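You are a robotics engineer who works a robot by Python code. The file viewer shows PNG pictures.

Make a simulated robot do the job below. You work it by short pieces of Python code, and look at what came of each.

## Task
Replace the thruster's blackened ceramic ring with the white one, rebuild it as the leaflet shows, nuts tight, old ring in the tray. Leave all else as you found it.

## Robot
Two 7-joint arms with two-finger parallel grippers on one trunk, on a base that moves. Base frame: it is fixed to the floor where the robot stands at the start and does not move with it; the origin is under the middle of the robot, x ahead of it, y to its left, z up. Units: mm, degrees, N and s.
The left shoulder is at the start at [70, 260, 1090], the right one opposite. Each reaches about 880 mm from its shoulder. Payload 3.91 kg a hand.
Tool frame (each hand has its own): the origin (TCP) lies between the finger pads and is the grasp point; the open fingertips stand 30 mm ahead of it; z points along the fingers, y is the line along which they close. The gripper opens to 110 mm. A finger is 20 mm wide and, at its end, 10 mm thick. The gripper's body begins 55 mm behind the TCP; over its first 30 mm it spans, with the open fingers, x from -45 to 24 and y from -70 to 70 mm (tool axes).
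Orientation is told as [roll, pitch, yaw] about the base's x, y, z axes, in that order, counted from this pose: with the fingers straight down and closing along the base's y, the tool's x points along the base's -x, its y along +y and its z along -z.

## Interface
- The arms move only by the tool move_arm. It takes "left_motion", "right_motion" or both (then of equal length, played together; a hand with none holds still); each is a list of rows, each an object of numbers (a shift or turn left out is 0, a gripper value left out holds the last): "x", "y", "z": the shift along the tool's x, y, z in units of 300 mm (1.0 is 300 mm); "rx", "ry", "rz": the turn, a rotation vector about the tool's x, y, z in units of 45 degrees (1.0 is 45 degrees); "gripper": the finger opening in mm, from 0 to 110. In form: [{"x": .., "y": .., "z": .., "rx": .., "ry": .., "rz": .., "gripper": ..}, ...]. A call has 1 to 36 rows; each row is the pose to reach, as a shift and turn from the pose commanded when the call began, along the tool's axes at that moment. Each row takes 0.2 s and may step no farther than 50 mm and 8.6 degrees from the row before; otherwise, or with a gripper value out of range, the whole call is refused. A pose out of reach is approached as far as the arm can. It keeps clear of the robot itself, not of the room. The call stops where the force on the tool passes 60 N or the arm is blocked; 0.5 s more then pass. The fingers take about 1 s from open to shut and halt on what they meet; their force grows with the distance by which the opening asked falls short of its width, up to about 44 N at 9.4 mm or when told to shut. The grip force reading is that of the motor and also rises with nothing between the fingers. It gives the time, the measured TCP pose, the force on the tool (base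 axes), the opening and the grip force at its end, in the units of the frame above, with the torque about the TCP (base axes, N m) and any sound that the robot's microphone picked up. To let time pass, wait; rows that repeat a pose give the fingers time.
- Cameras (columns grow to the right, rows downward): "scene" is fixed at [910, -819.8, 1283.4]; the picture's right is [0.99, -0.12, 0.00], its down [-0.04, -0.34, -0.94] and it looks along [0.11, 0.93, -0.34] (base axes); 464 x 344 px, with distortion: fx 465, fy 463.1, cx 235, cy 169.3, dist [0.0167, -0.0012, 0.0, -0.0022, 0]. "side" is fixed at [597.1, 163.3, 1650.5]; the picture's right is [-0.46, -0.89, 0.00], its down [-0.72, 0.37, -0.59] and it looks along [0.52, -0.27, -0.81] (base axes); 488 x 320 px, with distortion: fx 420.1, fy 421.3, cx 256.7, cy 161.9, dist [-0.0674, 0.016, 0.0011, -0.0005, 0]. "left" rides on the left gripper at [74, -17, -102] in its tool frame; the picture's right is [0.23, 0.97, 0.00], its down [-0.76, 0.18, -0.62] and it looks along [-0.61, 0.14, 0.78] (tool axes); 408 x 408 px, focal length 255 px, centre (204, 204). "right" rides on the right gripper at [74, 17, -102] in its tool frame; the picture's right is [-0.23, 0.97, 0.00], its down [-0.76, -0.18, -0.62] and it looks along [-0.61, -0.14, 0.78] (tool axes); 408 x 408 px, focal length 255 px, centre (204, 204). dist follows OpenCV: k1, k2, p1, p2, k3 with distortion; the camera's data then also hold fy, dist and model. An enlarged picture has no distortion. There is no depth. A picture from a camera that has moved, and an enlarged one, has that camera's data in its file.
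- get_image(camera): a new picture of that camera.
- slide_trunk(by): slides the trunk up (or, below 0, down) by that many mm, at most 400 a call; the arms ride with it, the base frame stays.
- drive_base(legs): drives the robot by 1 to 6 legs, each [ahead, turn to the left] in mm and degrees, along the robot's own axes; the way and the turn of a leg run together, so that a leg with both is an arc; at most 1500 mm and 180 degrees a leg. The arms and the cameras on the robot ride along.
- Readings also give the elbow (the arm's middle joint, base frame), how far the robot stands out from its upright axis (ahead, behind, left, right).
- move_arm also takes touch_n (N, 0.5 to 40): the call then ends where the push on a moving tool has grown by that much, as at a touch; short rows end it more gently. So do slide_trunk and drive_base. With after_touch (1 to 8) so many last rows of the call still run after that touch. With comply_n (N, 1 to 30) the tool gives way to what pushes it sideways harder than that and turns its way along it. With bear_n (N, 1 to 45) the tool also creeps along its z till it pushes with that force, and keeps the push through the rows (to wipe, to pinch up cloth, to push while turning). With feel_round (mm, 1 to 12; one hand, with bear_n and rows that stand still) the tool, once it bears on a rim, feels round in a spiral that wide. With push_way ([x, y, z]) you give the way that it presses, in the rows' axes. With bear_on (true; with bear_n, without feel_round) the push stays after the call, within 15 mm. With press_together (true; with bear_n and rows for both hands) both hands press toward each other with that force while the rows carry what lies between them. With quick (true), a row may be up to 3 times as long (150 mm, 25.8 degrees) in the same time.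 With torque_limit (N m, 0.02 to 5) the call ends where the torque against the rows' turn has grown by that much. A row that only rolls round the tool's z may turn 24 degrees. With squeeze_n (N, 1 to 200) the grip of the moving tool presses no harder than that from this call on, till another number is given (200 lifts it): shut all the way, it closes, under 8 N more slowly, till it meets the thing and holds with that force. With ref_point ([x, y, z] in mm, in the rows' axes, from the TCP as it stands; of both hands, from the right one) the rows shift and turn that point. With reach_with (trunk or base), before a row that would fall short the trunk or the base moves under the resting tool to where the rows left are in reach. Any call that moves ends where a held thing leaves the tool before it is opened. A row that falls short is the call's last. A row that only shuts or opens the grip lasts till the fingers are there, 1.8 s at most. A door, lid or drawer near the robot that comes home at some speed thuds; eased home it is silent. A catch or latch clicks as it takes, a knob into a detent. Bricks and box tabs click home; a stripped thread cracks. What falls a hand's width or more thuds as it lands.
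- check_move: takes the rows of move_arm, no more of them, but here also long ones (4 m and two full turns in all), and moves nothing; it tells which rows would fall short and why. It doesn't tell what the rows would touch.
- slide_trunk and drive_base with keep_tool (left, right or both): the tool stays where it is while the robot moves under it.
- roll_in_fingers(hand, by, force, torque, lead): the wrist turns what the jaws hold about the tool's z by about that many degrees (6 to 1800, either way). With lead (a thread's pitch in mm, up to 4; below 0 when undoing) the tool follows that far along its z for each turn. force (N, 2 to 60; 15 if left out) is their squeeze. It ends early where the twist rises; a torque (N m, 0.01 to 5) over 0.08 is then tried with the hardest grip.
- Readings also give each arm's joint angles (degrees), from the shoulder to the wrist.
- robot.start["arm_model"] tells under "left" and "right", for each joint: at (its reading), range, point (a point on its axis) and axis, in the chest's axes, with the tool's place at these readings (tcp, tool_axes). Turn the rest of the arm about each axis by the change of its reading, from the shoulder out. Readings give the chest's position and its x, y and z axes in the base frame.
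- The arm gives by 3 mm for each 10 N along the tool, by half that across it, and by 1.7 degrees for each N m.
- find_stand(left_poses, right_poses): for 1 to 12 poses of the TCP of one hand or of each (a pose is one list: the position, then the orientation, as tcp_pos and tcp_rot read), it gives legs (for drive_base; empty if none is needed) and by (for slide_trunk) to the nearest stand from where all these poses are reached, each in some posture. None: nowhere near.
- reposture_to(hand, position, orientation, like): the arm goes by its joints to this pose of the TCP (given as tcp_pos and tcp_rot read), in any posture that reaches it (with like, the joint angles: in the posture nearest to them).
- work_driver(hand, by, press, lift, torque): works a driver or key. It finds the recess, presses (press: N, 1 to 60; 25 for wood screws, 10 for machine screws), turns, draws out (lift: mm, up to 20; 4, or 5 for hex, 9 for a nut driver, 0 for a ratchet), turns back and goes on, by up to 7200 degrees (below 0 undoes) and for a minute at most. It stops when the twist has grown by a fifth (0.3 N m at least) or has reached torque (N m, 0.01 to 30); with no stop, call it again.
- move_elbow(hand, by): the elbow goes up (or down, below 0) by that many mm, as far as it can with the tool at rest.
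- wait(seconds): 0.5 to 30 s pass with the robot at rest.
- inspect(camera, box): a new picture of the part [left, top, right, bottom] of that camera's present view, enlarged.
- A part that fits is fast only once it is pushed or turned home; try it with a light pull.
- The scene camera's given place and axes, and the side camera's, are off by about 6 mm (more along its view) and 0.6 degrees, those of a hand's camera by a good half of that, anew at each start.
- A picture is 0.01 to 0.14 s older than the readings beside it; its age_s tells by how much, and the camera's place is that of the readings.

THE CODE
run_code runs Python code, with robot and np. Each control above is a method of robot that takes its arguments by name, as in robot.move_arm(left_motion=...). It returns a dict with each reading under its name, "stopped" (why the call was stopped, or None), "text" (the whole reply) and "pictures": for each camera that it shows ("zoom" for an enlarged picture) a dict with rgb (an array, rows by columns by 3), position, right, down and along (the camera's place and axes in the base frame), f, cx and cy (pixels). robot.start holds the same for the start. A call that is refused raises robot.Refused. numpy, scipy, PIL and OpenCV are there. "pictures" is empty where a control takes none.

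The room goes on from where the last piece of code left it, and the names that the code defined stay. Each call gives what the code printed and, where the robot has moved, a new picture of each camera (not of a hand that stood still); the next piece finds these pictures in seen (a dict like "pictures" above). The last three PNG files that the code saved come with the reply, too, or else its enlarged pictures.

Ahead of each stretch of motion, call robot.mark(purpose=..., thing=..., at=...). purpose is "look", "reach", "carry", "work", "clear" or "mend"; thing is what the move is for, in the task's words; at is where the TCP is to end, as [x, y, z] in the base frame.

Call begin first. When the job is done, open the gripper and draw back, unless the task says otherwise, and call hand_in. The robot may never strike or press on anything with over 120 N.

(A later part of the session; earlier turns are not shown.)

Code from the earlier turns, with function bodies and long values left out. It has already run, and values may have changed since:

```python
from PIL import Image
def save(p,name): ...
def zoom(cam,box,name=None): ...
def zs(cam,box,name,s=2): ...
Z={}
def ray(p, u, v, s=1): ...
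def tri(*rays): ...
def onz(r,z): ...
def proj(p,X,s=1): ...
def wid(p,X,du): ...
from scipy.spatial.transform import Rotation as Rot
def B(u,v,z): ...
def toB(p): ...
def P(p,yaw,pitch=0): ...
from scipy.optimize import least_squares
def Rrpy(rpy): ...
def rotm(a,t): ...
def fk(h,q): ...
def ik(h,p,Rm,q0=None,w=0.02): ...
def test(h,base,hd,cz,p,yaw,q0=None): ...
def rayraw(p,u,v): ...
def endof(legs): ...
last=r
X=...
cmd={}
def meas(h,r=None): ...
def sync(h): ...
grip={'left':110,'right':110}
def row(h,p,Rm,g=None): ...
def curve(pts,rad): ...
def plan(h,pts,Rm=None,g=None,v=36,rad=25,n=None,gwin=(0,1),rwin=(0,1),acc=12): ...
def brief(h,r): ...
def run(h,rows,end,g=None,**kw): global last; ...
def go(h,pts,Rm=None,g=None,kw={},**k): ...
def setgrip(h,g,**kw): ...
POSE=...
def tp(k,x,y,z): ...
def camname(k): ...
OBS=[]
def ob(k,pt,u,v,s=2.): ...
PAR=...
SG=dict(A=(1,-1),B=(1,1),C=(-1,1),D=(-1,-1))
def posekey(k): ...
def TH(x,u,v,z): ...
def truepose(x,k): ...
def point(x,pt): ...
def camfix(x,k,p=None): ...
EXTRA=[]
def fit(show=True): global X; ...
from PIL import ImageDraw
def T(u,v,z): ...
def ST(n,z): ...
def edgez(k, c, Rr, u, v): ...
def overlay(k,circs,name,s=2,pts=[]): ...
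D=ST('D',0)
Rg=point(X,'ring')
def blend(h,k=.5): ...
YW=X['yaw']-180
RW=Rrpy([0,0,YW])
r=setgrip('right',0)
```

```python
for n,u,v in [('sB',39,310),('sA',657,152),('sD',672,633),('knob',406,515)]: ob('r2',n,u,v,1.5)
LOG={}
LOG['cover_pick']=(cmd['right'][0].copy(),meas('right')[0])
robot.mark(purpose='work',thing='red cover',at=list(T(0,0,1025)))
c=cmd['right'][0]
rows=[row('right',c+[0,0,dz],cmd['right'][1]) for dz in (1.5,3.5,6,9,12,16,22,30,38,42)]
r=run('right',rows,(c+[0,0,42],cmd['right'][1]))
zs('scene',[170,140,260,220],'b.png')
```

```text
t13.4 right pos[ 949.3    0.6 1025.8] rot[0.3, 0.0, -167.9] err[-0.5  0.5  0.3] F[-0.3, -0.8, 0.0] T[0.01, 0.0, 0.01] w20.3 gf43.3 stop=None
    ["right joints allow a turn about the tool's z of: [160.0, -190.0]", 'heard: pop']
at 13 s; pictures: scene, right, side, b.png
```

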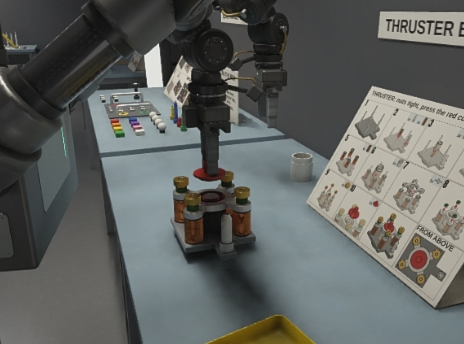

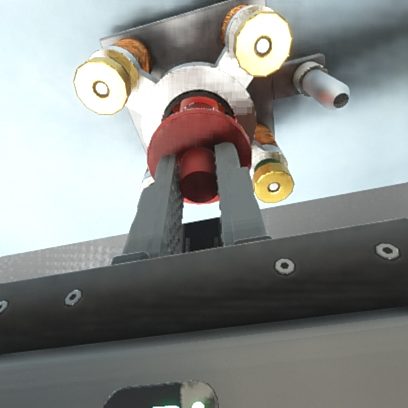

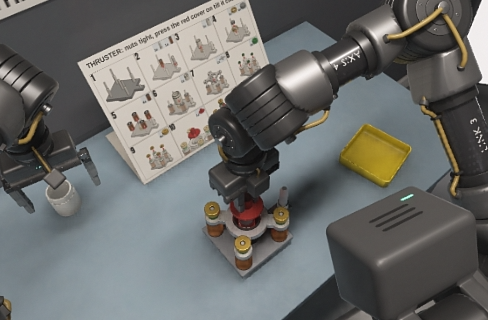

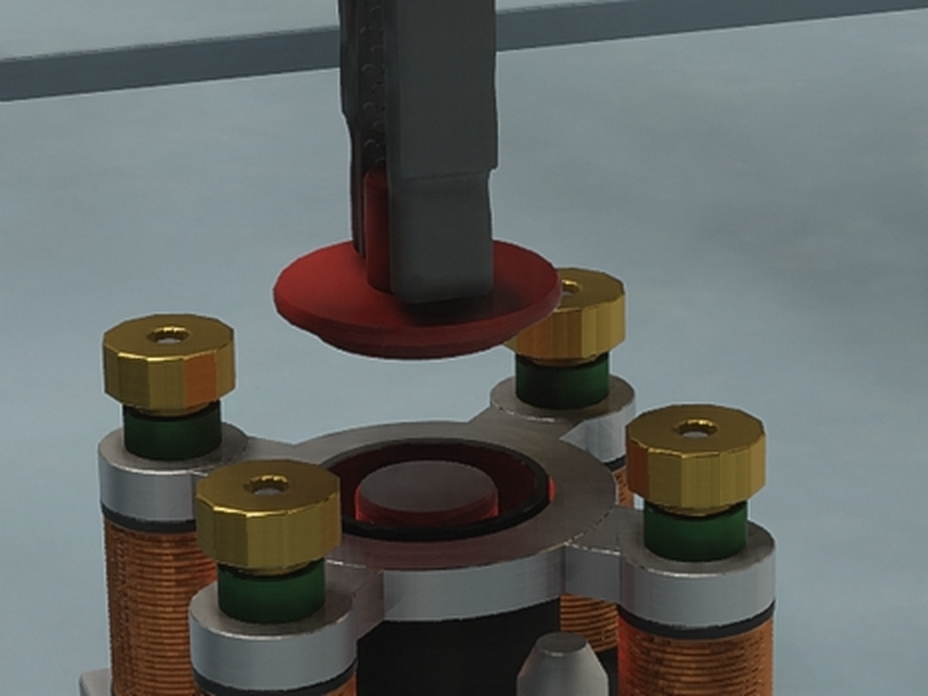

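```python
Z['sc3']=zoom('scene',[170,140,260,220])
pz=meas('right')[0]
print('plug bottom',edgez('sc3',pz,24,420,359),'disk bottom',edgez('sc3',pz,31,420,342),'tcp',pz[2])
SL={'cover':T(165,-260,0),'spider':T(55,-205,0)}
for i,n in enumerate('BCAD'):
    SL['n'+n]=T(195,[15,-45,-105,-165][i],0);SL['s'+n]=T(147,[15,-45,-105,-165][i],0)
def up(p,z): return np.array([p[0],p[1],z],float)
for k,p in SL.items():
    q,e,mg=test('right',[542,6],1.4,1090,up(p,880),YW);q2,e2,mg2=test('right',[542,6],1.4,1090,up(p,990),YW);print(k,p,mg.min().round(),mg2.min().round(),round(e+e2,1))
```

```text
plug bottom 983.4 disk bottom 989.9 tcp 1025.8
cover [1165.7 -219.5    0. ] 17.0 15.0 0.0
spider [1046.6 -188.8    0. ] 19.0 18.0 0.0
nB [1137.4   55.6    0. ] 7.0 4.0 0.0
sB [1090.4   45.6    0. ] 14.0 12.0 0.0
nC [1149.9   -3.     0. ] 16.0 13.0 0.0
sC [1103.   -13.1    0. ] 20.0 20.0 0.0
nA [1162.5  -61.7    0. ] 18.0 17.0 0.0
sA [1115.6  -71.8    0. ] 20.0 19.0 0.0
nD [1175.1 -120.3    0. ] 18.0 15.0 0.0
sD [1128.2 -130.4    0. ] 19.0 18.0 0.0
at 13 s; pictures: 060_zoom.png
```

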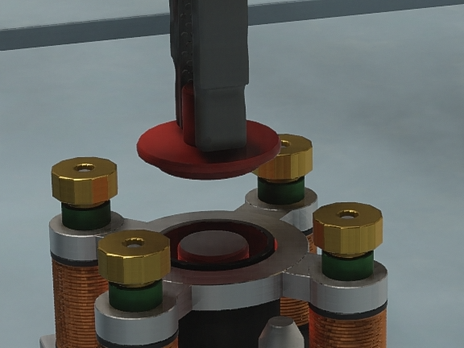

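```python
SL={'cover':T(165,-265,0),'spider':T(50,-205,0)}
for i,n in enumerate('BCAD'):
    SL['n'+n]=T(185,[-5,-62,-119,-176][i],0);SL['s'+n]=T(140,[-5,-62,-119,-176][i],0)
def brief(h,r):
    p,Rm=meas(h,r)
    print(f"t{r['time']} {h} pos{p} rot{r[h+'_tcp_rot']} err{p-cmd[h][0]} F{r[h+'_ft_force']} T{r[h+'_torque']} w{r[h+'_width']} gf{r[h+'_grip_force']} stop={r['stopped']}")
    ex=[l for l in r['text'].split('\n') if not l.startswith(('left_','right_','time','trunk travel','robot x','stands out','chest','right joints allow','left joints allow'))]
    if ex: print('   ',ex)
def touch(h,dz,n=3,step=2.):
    c,Rc=cmd[h];k=int(np.ceil(dz/step))
    rows=[row(h,c-[0,0,dz*(i+1)/k],Rc) for i in range(k)]
    return run(h,rows,(c-[0,0,dz],Rc),touch_n=n)
s=SL['cover']
robot.mark(purpose='carry',thing='red cover',at=list(up(s,892)))
go('right',[T(90,-140,1026),up(s,960),up(s,899)],RW,rad=60)
r=touch('right',14)
zs('scene',[300,180,464,320],'a.png')
```

```text
t16.6 right pos[1165.7 -225.8  899.4] rot[0.3, 0.0, -167.9] err[-1.1 -1.4  0.4] F[-0.3, -0.2, -0.8] T[-0.02, 0.0, -0.01] w20.3 gf44.5 stop=None
t18.2 right pos[1167.2 -225.3  891.2] rot[0.3, 0.0, -167.9] err[0. 0. 0.] F[-0.1, -0.7, 0.9] T[0.0, 0.01, -0.02] w20.3 gf43.6 stop=stopped in row 6 (right hand): the force on the tool changed by as much as was asked; the commanded pose now lies on the row's line, as far along as the tool got
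    ["stopped in row 6 (right hand): the force on the tool changed by as much as was asked; the commanded pose now lies on the row's line, as far along as the tool got"]
at 18 s; pictures: scene, right, side, a.png
```

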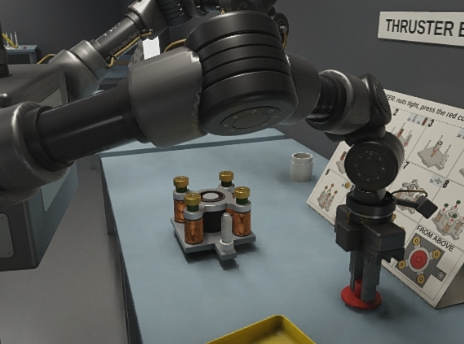

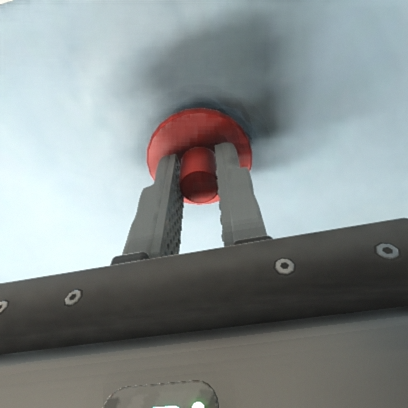

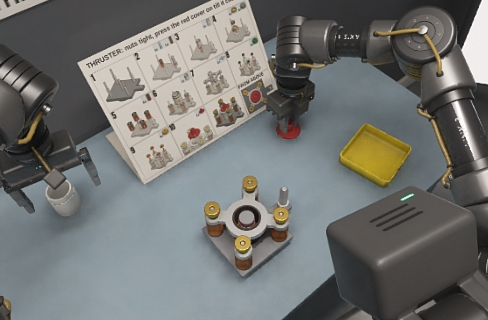

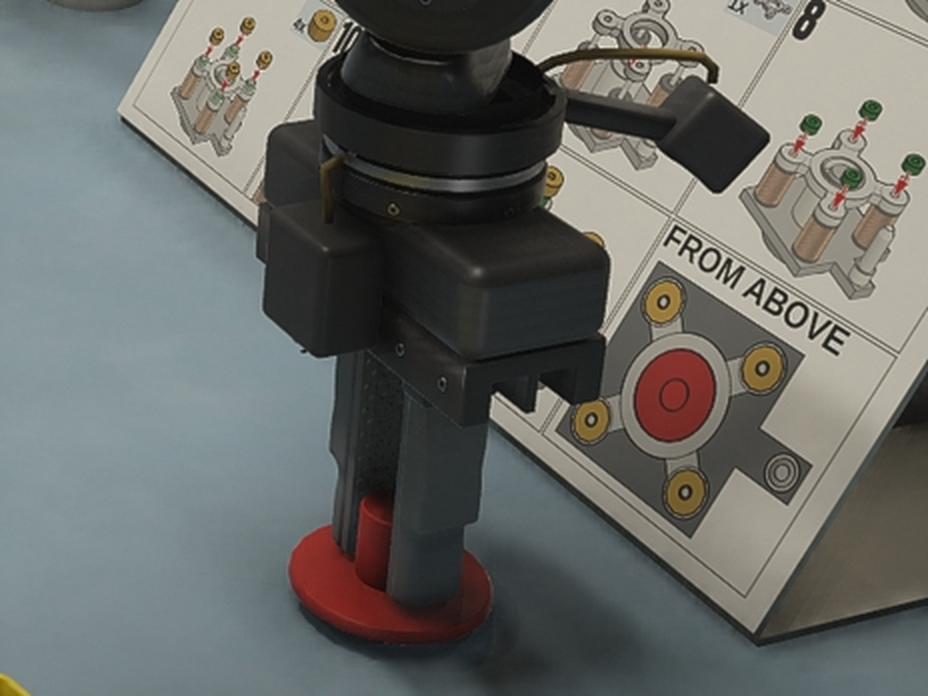

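```python
cmd['right']=(up(SL['cover'],891.2),RW);LOG['cover_put']=meas('right')[0]
def touch(h,dz,n=3,step=2.):
    c,Rc=cmd[h];k=int(np.ceil(dz/step))
    rows=[row(h,c-[0,0,dz*(i+1)/k],Rc) for i in range(k)]
    r=run(h,rows,(c-[0,0,dz],Rc),touch_n=n)
    if r['stopped']: cmd[h]=(up(c,meas(h)[0][2]-0.3*max(0,r[h+'_ft_force'][2])),Rc)
    return r
robot.mark(purpose='clear',thing='red cover',at=list(up(SL['cover'],892)))
setgrip('right',42)
robot.mark(purpose='reach',thing='nut',at=list(ST('A',987)))
r=go('right',[up(SL['cover'],950),T(90,-120,1022),ST('A',1022),ST('A',987)],RW,rad=30)
Z['r3']=zs('right',[100,60,300,260],'a.png');POSE['r3']=('right',*meas('right'),r['right_width'])
Z['sc4']=zs('scene',[170,140,260,220],'b.png')
overlay('r3',[(ST('A',969.4),15)],'a.png',pts=[tp('r3',0,0,987-969.4)])
```

```text
t19.1 right pos[1167.3 -225.3  891. ] rot[0.3, 0.0, -167.9] err[ 0.5 -0.9 -0.2] F[-0.1, 0.1, -0.4] T[-0.01, -0.01, -0.02] w42.2 gf0.0 stop=None
t22.1 right pos[1004.5  -33.9  986.4] rot[0.3, 0.0, -167.9] err[-0.1  1.4 -0.6] F[0.0, -0.3, -0.6] T[-0.02, -0.01, -0.04] w42.2 gf0.0 stop=None
at 22 s; pictures: scene, right, side, b.png, a.png
```

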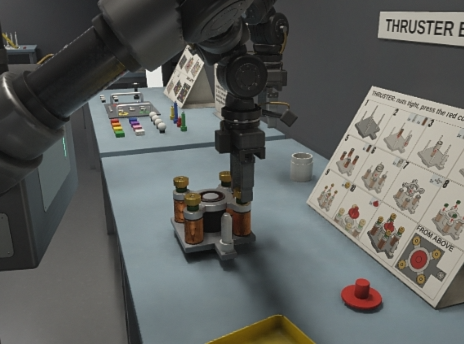

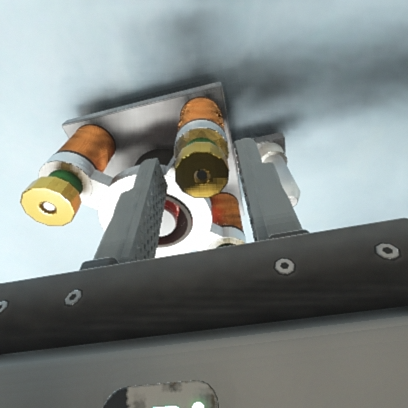

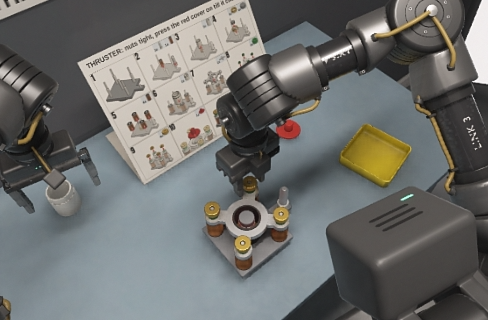

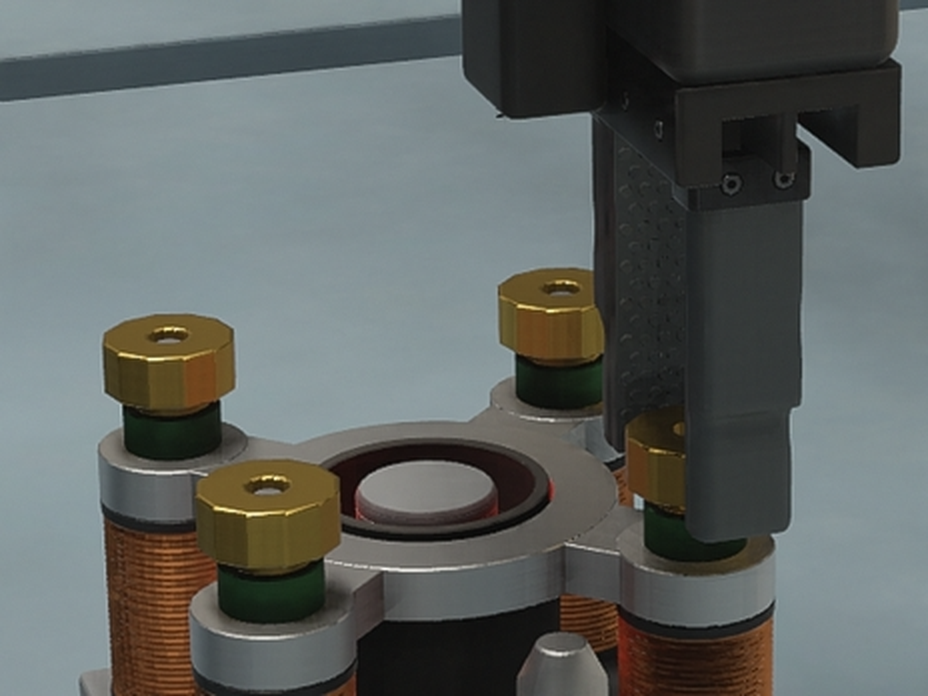

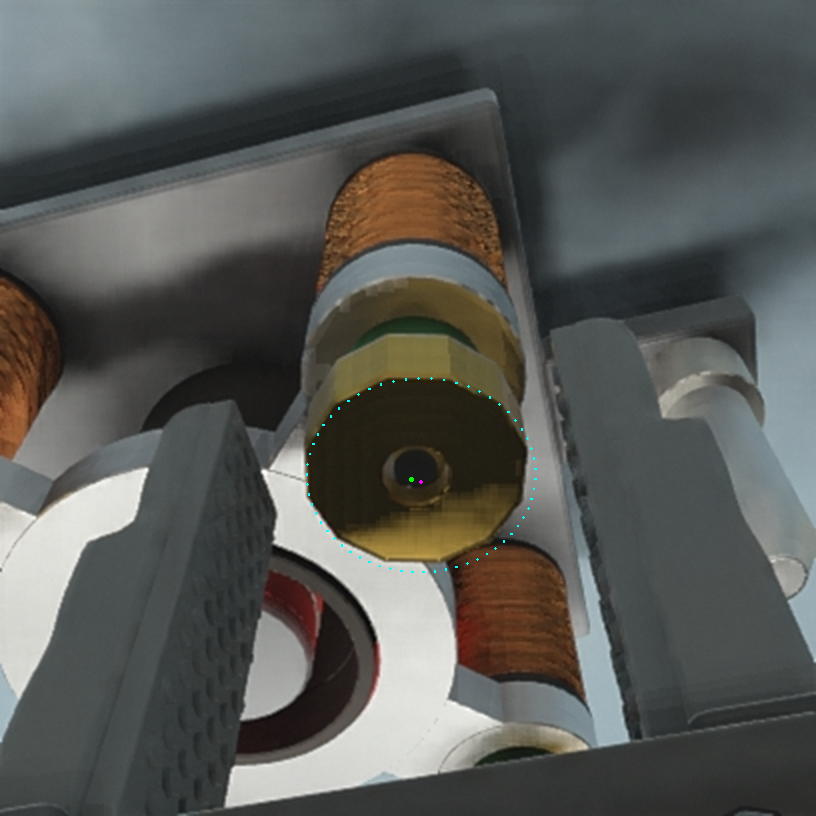

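```python
ob('r3','sA',416,469,2);ob('r3','nA',417,476,2)
def roll(h,**k):
    global last
    r=robot.roll_in_fingers(hand=h,**k);last=r;brief(h,r);sync(h);grip[h]=r[h+'_width'];print('   j',r[h+'_joint angles']);return r
robot.mark(purpose='work',thing='nut',at=list(ST('A',989)))
r=roll('right',by=-360,force=30,torque=1.5,lead=-2)
Z['r4']=zs('right',[100,60,300,260],'a.png');POSE['r4']=('right',*meas('right'),r['right_width'])
Z['sc5']=zs('scene',[170,140,260,220],'b.png')
```

```text
t55.9 right pos[1004.7  -34.4  987.9] rot[0.2, -0.5, -167.7] err[0.1 0.9 0.9] F[-0.2, 0.3, 0.5] T[-0.01, 0.01, -0.04] w45.1 gf0.0 stop=None
    ['fingers rolled: -360.0', 'strokes: 4']
   j [119.5, 8.5, -98.4, 103.4, -79.5, 27.9, -5.6]
at 56 s; pictures: scene, side, a.png, b.png
```

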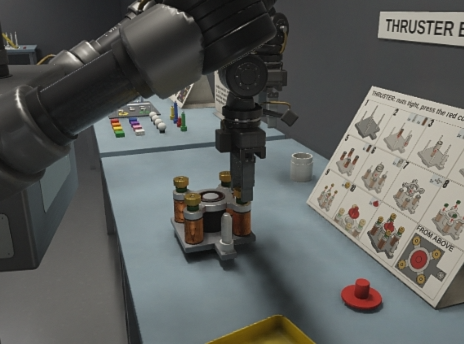

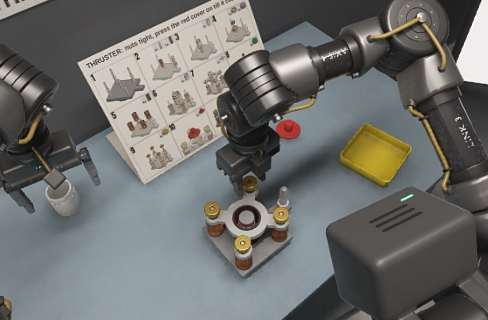

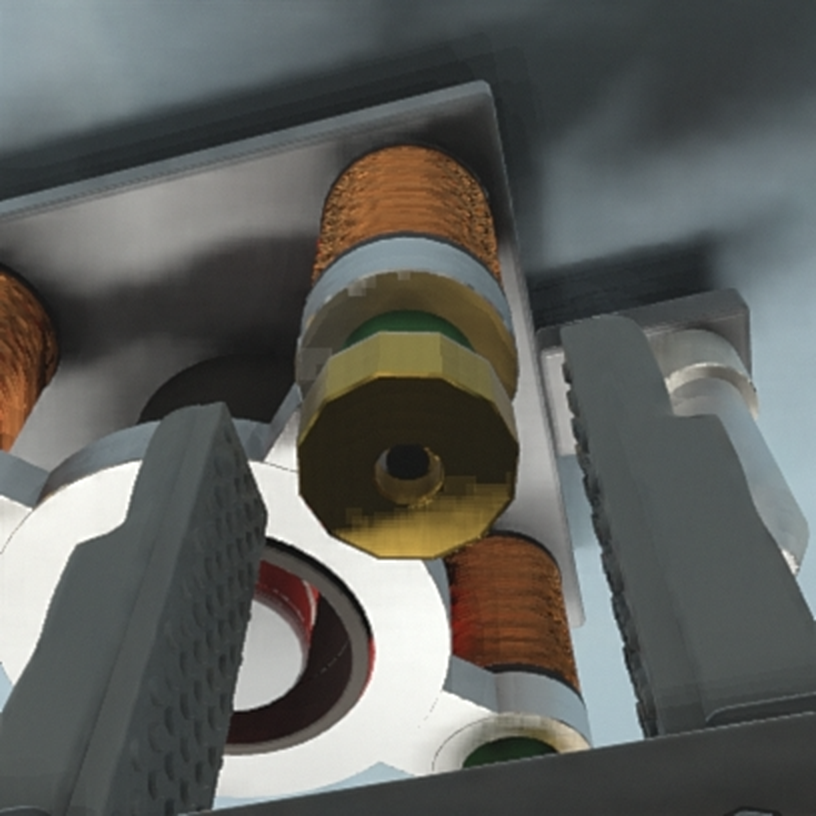

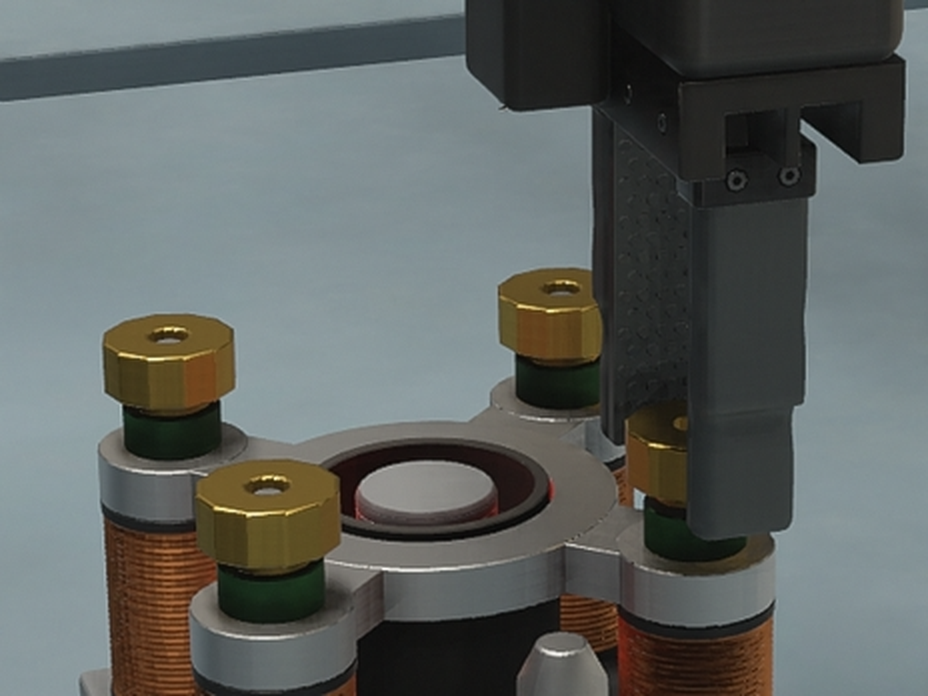

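```python
import time
def prof(k,x0,x1,y0,y1):
    a=Z[k]['rgb'].astype(float)[y0:y1,x0:x1].mean(1);return a
a=prof('sc4',324,338,198,265);b=prof('sc5',324,338,198,265)
ya=a[:,0]-a[:,2];yb=b[:,0]-b[:,2]
print(np.c_[np.arange(198,265),ya,yb][[*range(0,16),*range(48,66)]])
p=camfix(X,'sc4');print(proj(p,ST('A',969))-proj(p,ST('A',970)))
```

```text
[[198.   -0.5  -0.1]
 [199.   -0.2   1.4]
 [200.   -0.4   3.4]
 [201.    0.4   6.4]
 [202.    2.    9.3]
 [203.    4.4  11.4]
 [204.    7.8  12.9]
 [205.   10.8  13.9]
 [206.   13.1  14.7]
 [207.   14.2  15.6]
 [208.   15.2  16.9]
 [209.   15.9  18.1]
 [210.   16.5  19.6]
 [211.   17.2  20.3]
 [212.   19.1  20.9]
 [213.   21.   20.9]
 [246.   41.4  42.7]
 [247.   41.8  39.6]
 [248.   41.2  35.9]
 [249.   40.2  31.1]
 [250.   36.6  25.8]
 [251.   30.3  20.1]
 [252.   22.5  14.3]
 [253.   16.5   8.9]
 [254.   12.9   5.1]
 [255.    9.9   3.1]
 [256.    6.3   2.1]
 [257.    3.    1.1]
 [258.    1.1   0.3]
 [259.    0.4  -0.3]
 [260.   -0.1  -0.5]
 [261.   -0.2  -0.6]
 [262.    0.1  -0.4]
 [263.    0.   -0.2]]
[0.  2.2]
at 56 s; pictures: none, as the robot has not moved
```

```python
t0=time.time()
robot.mark(purpose='work',thing='nut',at=list(ST('A',996)))
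r=roll('right',by=-1800,force=20,lead=-1.5)
print(time.time()-t0)
Z['r5']=zs('right',[100,60,300,260],'a.png');POSE['r5']=('right',*meas('right'),r['right_width'])
Z['sc6']=zs('scene',[170,140,260,220],'b.png')
```

```text
t119.3 right pos[1004.9  -34.9  991.1] rot[-0.4, 0.5, -17.8] err[ 0.2 -0.5  3.2] F[-0.7, 0.7, 0.2] T[0.0, -0.03, 0.02] w45.3 gf0.1 stop=None
    ['fingers rolled: -870.0', 'strokes: 6']
   j [125.0, 7.7, -106.1, 104.2, -70.7, 31.5, -153.9]
46.993353605270386
at 119 s; pictures: scene, right, side, a.png, b.png
```

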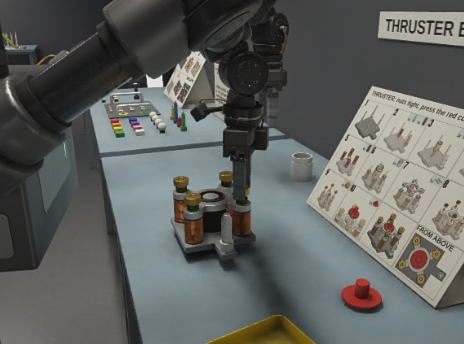

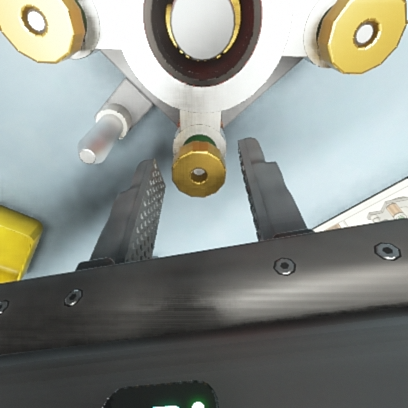

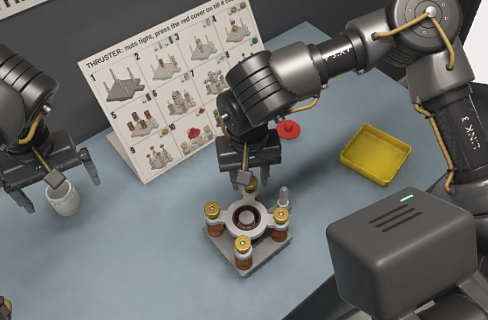

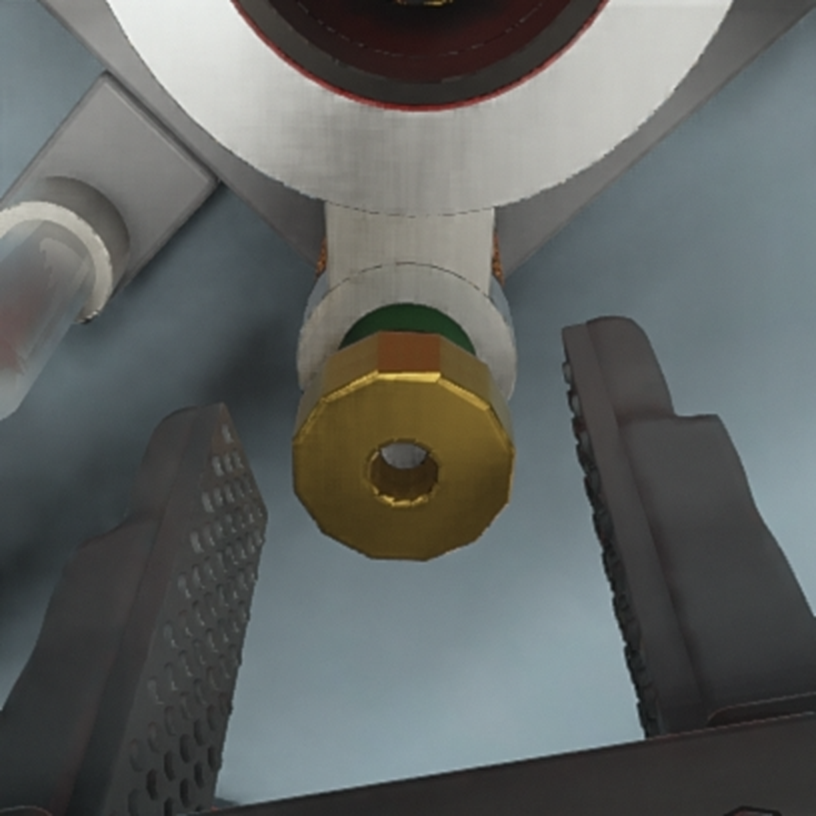

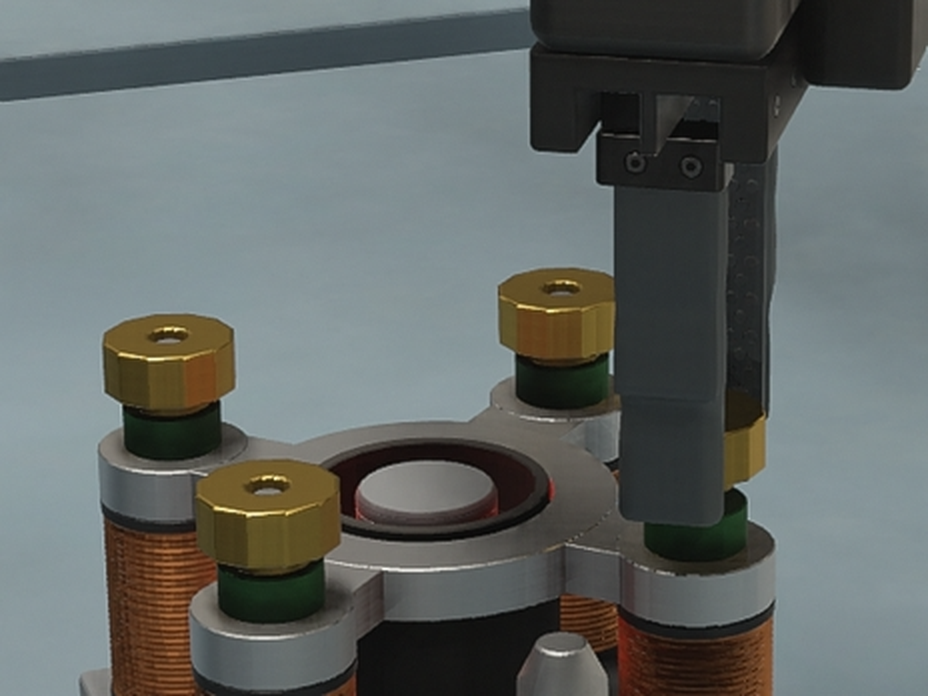

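```python
print(r['text'])
Z['r5a']=zs('right',[0,0,150,180],'a.png');Z['r5b']=zs('right',[290,0,408,118],'b.png');POSE['r5a']=POSE['r5b']=POSE['r5']
r=roll('right',by=-1800,force=20,lead=-1.5)
Z['r6']=zs('right',[100,60,300,260],'c.png');POSE['r6']=('right',*meas('right'),r['right_width'])
```

```text
time: 119.3
left_tcp_pos: [1107.7, 288.5, 1044.3]
left_tcp_rot: [0.0, 0.0, 1.3]
left_ft_force: [-0.6, -0.4, 0.0]
left_mean force: [-0.02, 0.2, 0.03]
left_torque: [-0.04, -0.01, -0.04]
left_width: 110.1
left_grip_force: 0.1
left_joint angles: [128.6, 23.8, -120.5, 81.0, -83.8, 36.3, 139.6]
left_elbow: [889.6, 402.4, 1296.9]
right_tcp_pos: [1004.9, -34.9, 991.1]
right_tcp_rot: [-0.4, 0.5, -17.8]
right_ft_force: [-0.7, 0.7, 0.2]
right_mean force: [-0.28, -0.1, 0.07]
right_torque: [0.0, -0.03, 0.02]
right_width: 45.3
right_grip_force: 0.1
right_joint angles: [125.0, 7.7, -106.1, 104.2, -70.7, 31.5, -153.9]
right_elbow: [933.2, -263.0, 1299.5]
trunk travel left (down, up): [-599.0, 341.0]
robot x, y, heading: [541.0, 3.7, 1.5]
stands out: [628.0, 284.0, 471.0, 346.0]
chest position: [541.7, 6.2, 1087.9]
chest axes: [[0.9997, 0.0243, -0.0002], [-0.0243, 0.9997, -0.0001], [0.0002, 0.0001, 1.0]]
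fingers rolled: -870.0
strokes: 6
t149.4 right pos[1005.9  -35.8  997.1] rot[-0.5, 0.6, -17.9] err[ 1.  -0.9  6. ] F[0.4, -0.4, -1.7] T[0.01, -0.01, 0.0] w29.1 gf16.7 stop=it has come off its thread and is still held
    ['fingers rolled: -360.0', 'strokes: 3', 'stopped: it has come off its thread and is still held']
   j [127.3, 7.2, -108.6, 104.1, -67.9, 33.3, -153.5]
at 149 s; pictures: scene, right, side, a.png, b.png, c.png
```

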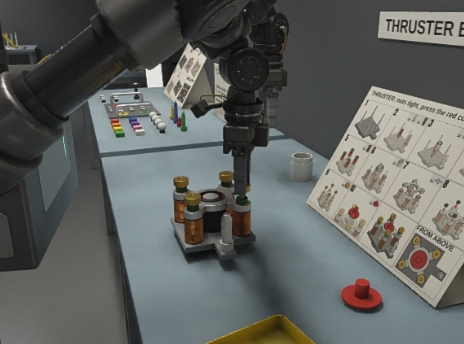

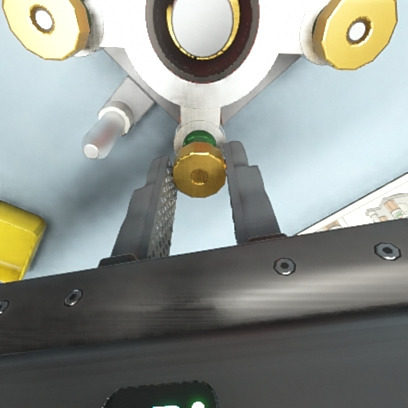

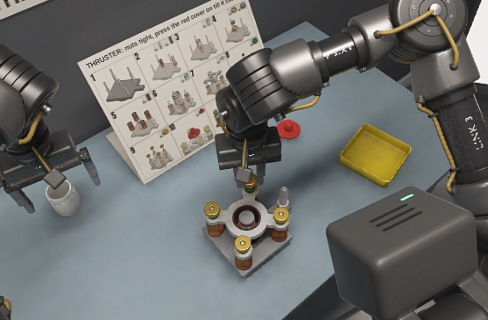

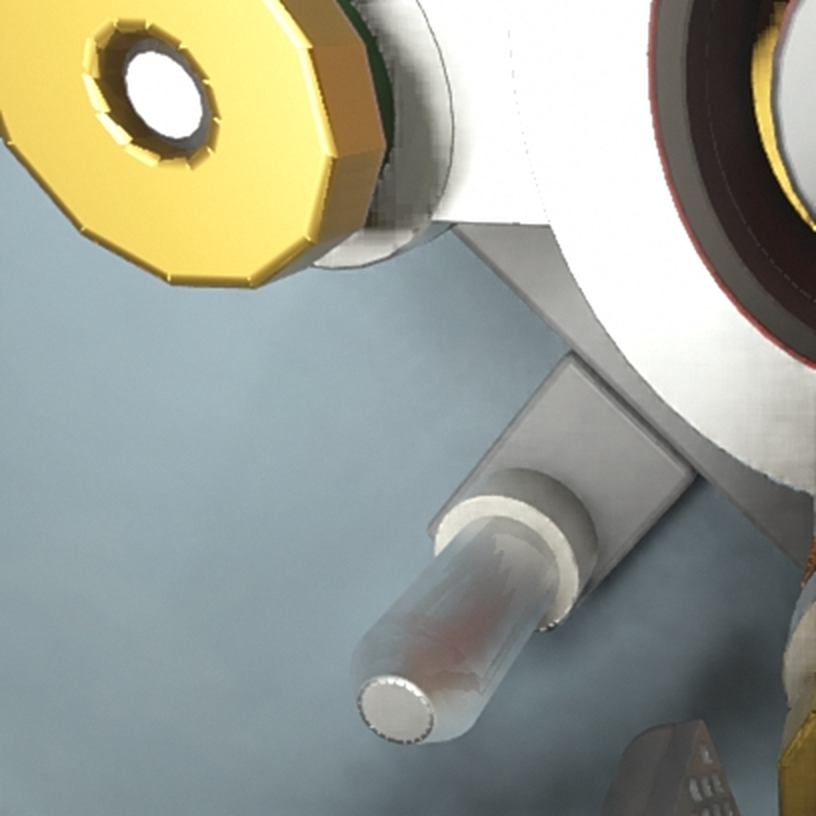

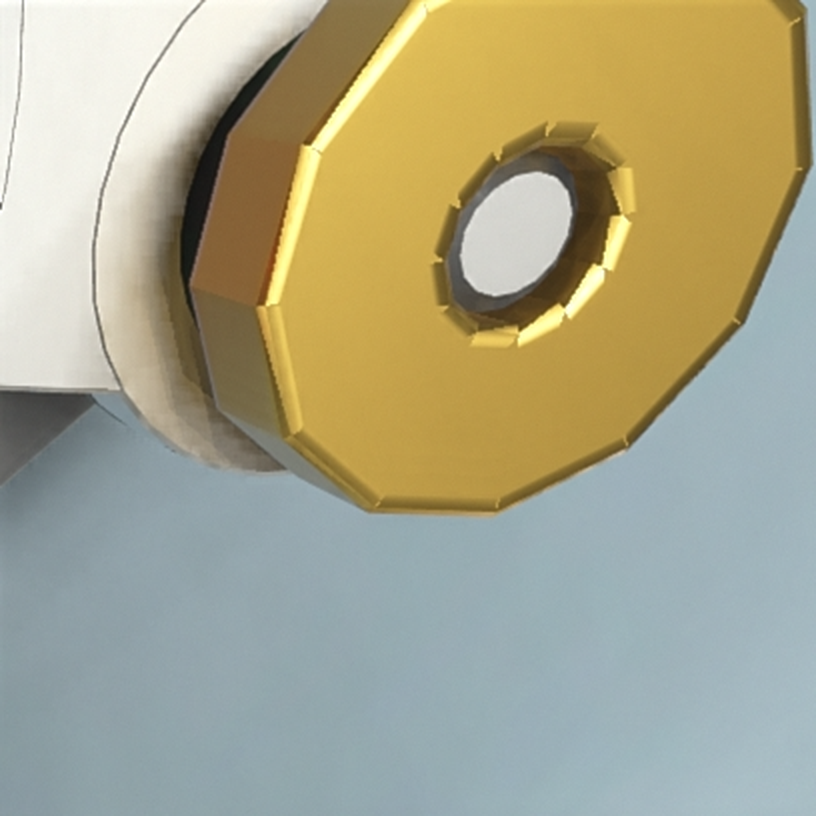

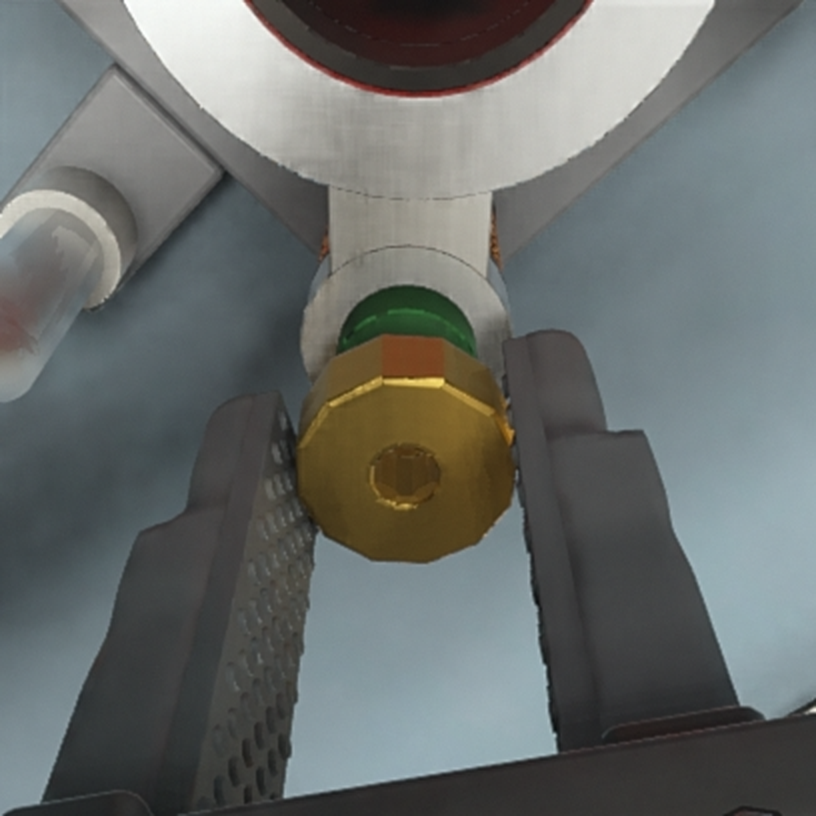

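```python
ob('r5a','sD',164,94,3);ob('r5a','cath',396,710,3);ob('r5b','sB',516,234,4)
LOG['nA_off']=meas('right')[0]
c=cmd['right'][0];s=SL['nA']
robot.mark(purpose='carry',thing='nut',at=list(up(s,882)))
go('right',[up(c,1022),up(s,1022),up(s,888)],RW,rad=18,rwin=(0.04,0.9),acc=8)
r=touch('right',12,n=2.5)
Z['r7']=zs('right',[100,60,300,260],'a.png');POSE['r7']=('right',*meas('right'),r['right_width'])
Z['sc7']=zs('scene',[170,140,260,220],'b.png')
fit()
```

```text
t154.8 right pos[1155.4  -78.4  889.1] rot[0.2, -0.1, -167.8] err[-0.3 -0.9  1.1] F[-0.2, 0.3, -0.9] T[0.0, -0.05, -0.02] w29.0 gf41.9 stop=None
t156.4 right pos[1156.3  -75.7  882.6] rot[0.2, -0.1, -167.8] err[0. 0. 0.] F[-0.8, -0.4, 0.1] T[0.02, 0.0, 0.01] w29.0 gf42.2 stop=stopped in row 5 (right hand): the force on the tool changed by as much as was asked; the commanded pose now lies on the row's line, as far along as the tool got
    ["stopped in row 5 (right hand): the force on the tool changed by as much as was asked; the commanded pose now lies on the row's line, as far along as the tool got"]
{'cx': (949.91, 0.23), 'cy': (0.52, 0.25), 'yaw': (12.13, 0.11), 'a': (46.1, 0.12), 'zs': (967.43, 0.5), 'dn': (1.53, 0.35), 'zk': (972.82, 0.51), 'kx': (-0.06, 0.15), 'ky': (-0.0, 0.16), 'cu': (-0.12, 0.22), 'cv': (-97.3, 0.3), 'zc': (949.02, 0.58), 'hp': (66.47, 0.42), 'zp': (878.95, 0.95), 'rx': (1210.78, 1.15), 'ry': (318.41, 0.76), 'rz': (911.27, 1.34), 'fw': (9.83, 0.14), 'fy': (0.89, 0.22), 'scenet0': (-7.07, 2.1), 'scener0': (0.24, 0.15), 'scenet1': (-4.45, 2.39), 'scener1': (-0.11, 0.14), 'scenet2': (3.0, 2.7), 'scener2': (0.41, 0.16), 'sidet0': (-1.35, 2.41), 'sider0': (-0.11, 0.2), 'sidet1': (-2.59, 2.8), 'sider1': (0.23, 0.17), 'sidet2': (-7.29, 1.55), 'sider2': (0.29, 0.09), 'rightt0': (1.34, 0.54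), 'rightr0': (0.09, 0.17), 'rightt1': (0.68, 0.5), 'rightr1': (0.41, 0.17), 'rightt2': (3.19, 0.5), 'rightr2': (0.37, 0.12), 'leftt0': (-2.71, 0.77), 'leftr0': (-0.06, 0.22), 'leftt1': (4.47, 0.68), 'leftr1': (0.02, 0.23), 'leftt2': (-4.19, 0.79), 'leftr2': (-0.34, 0.18)}
('side_t', 'cC', 443, 617, 3) [-0.2  4.6]
('r1', 'sC', 282, 596, 1.5) [-6.6 -2.6]
('sc1', ('r1', -1, 1, 8), 440, 323, 5) [13. -0.]
('sc1', ('r1', -1, -1, 0), 369, 236, 4) [ 7.3 -3.2]
('r0', ('r0', -1, 1, 0), 317, 512, 4) [2.5 8.3]
('r1', ('r1', 1, 1, 0), 531, 378, 3) [-3.5 -5.1]
('r1', ('r1', 1, -1, 0), 264, 436, 3) [-0.3 -5.1]
at 156 s; pictures: scene, right, side, a.png, b.png
```

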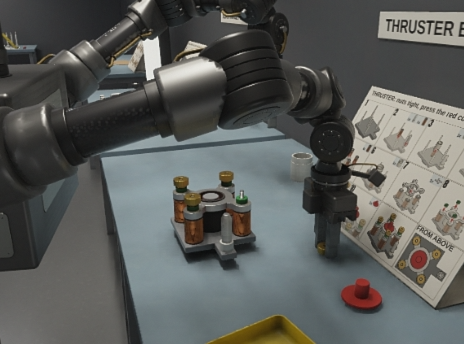

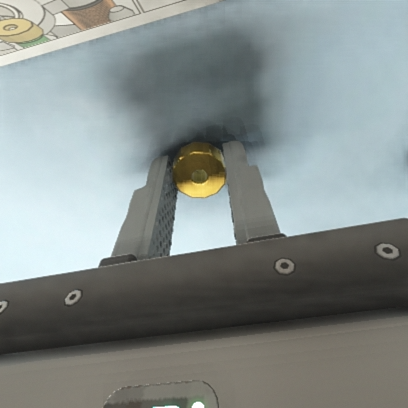

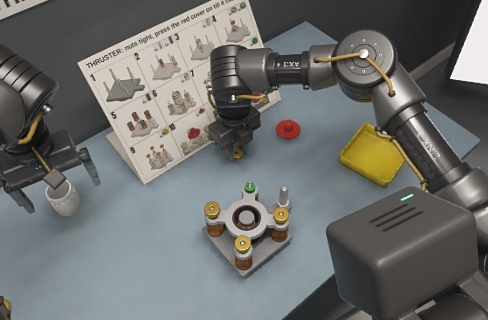

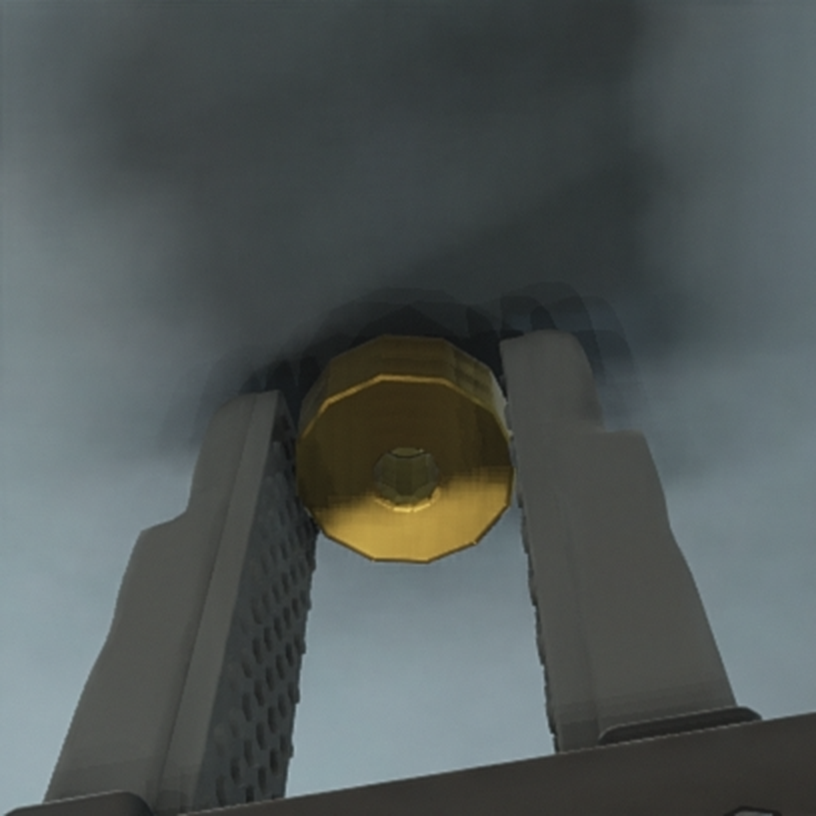

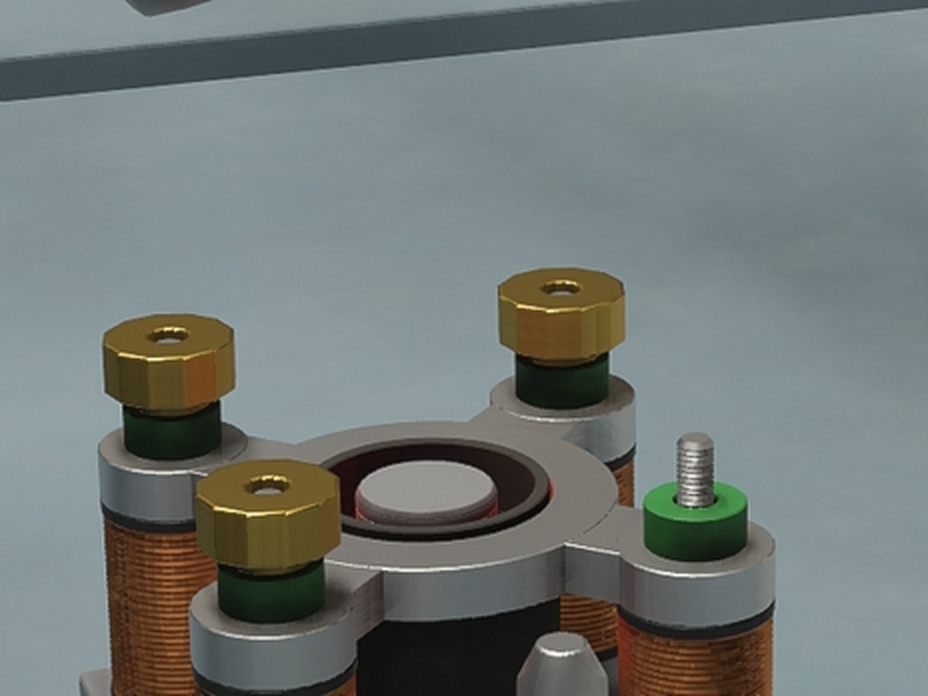

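```python
PUT={}
def release(h,g,thing):
    robot.mark(purpose='clear',thing=thing,at=list(cmd[h][0]));return setgrip(h,g)
def shot(k,h='right',box=[100,60,300,260],name=None):
    Z[k]=zs(h,box,name) if name else zoom(h,box);POSE[k]=(h,*meas(h),last[h+'_width'])
def undo(n):
    c=cmd['right'][0]
    robot.mark(purpose='reach',thing='nut',at=list(ST(n,987)))
    go('right',[up(c,1018),ST(n,1018),ST(n,987)],RW,rad=24)
    shot('rn'+n,name='a.png');overlay('rn'+n,[(ST(n,969),15)],'a.png',pts=[tp('rn'+n,0,0,18)])
    robot.mark(purpose='work',thing='nut',at=list(ST(n,997)))
    for i in range(3):
        r=roll('right',by=-1800,force=30 if i==0 else 20,lead=-1.4,**(dict(torque=1.5) if i==0 else {}))
        if r['stopped']: break
    shot('ro'+n,name='b.png');zs('scene',[170,140,260,220],'c.png')
    return r
PUT['nA']=cmd['right'][0].copy()
release('right',42,'nut')
r=undo('B')
```

```text
t156.9 right pos[1155.9  -77.3  883. ] rot[0.2, -0.1, -167.8] err[0.2 0.2 0.4] F[-0.2, -0.8, -0.6] T[0.03, 0.03, -0.01] w41.9 gf0.0 stop=None
t160.2 right pos[982.7  56.2 984.4] rot[0.2, -0.1, -167.8] err[-2.6  0.9 -2.6] F[1.1, 0.8, 0.3] T[-0.02, -0.03, 0.03] w41.9 gf0.0 stop=None
t223.7 right pos[986.   55.8 985.7] rot[0.7, -0.4, 1.6] err[ 0.7  0.5 -1.3] F[-0.8, -0.5, -0.1] T[0.01, 0.03, 0.02] w45.1 gf0.1 stop=None
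    ['fingers rolled: -890.0', 'strokes: 6']
   j [128.2, -5.0, -109.1, 97.9, -61.1, 34.0, -164.8]
t304.1 right pos[986.5  54.4 989.6] rot[0.5, 0.8, -108.8] err[ 0.5 -1.4  3.9] F[0.3, 0.1, 0.4] T[0.01, -0.02, 0.0] w45.5 gf0.0 stop=None
    ['fingers rolled: -791.0', 'strokes: 7']
   j [123.8, -4.1, -102.1, 96.6, -70.7, 30.9, -57.0]
t372.4 right pos[984.5  55.1 994.4] rot[0.1, -0.7, 0.2] err[-2.   0.7  4.8] F[0.9, 0.1, 0.1] T[-0.03, -0.03, 0.02] w44.2 gf0.0 stop=None
    ['fingers rolled: -831.0', 'strokes: 7']
   j [128.5, -5.2, -107.8, 97.3, -63.1, 34.6, -163.9]
at 372 s; pictures: scene, right, side, a.png, b.png, c.png
```

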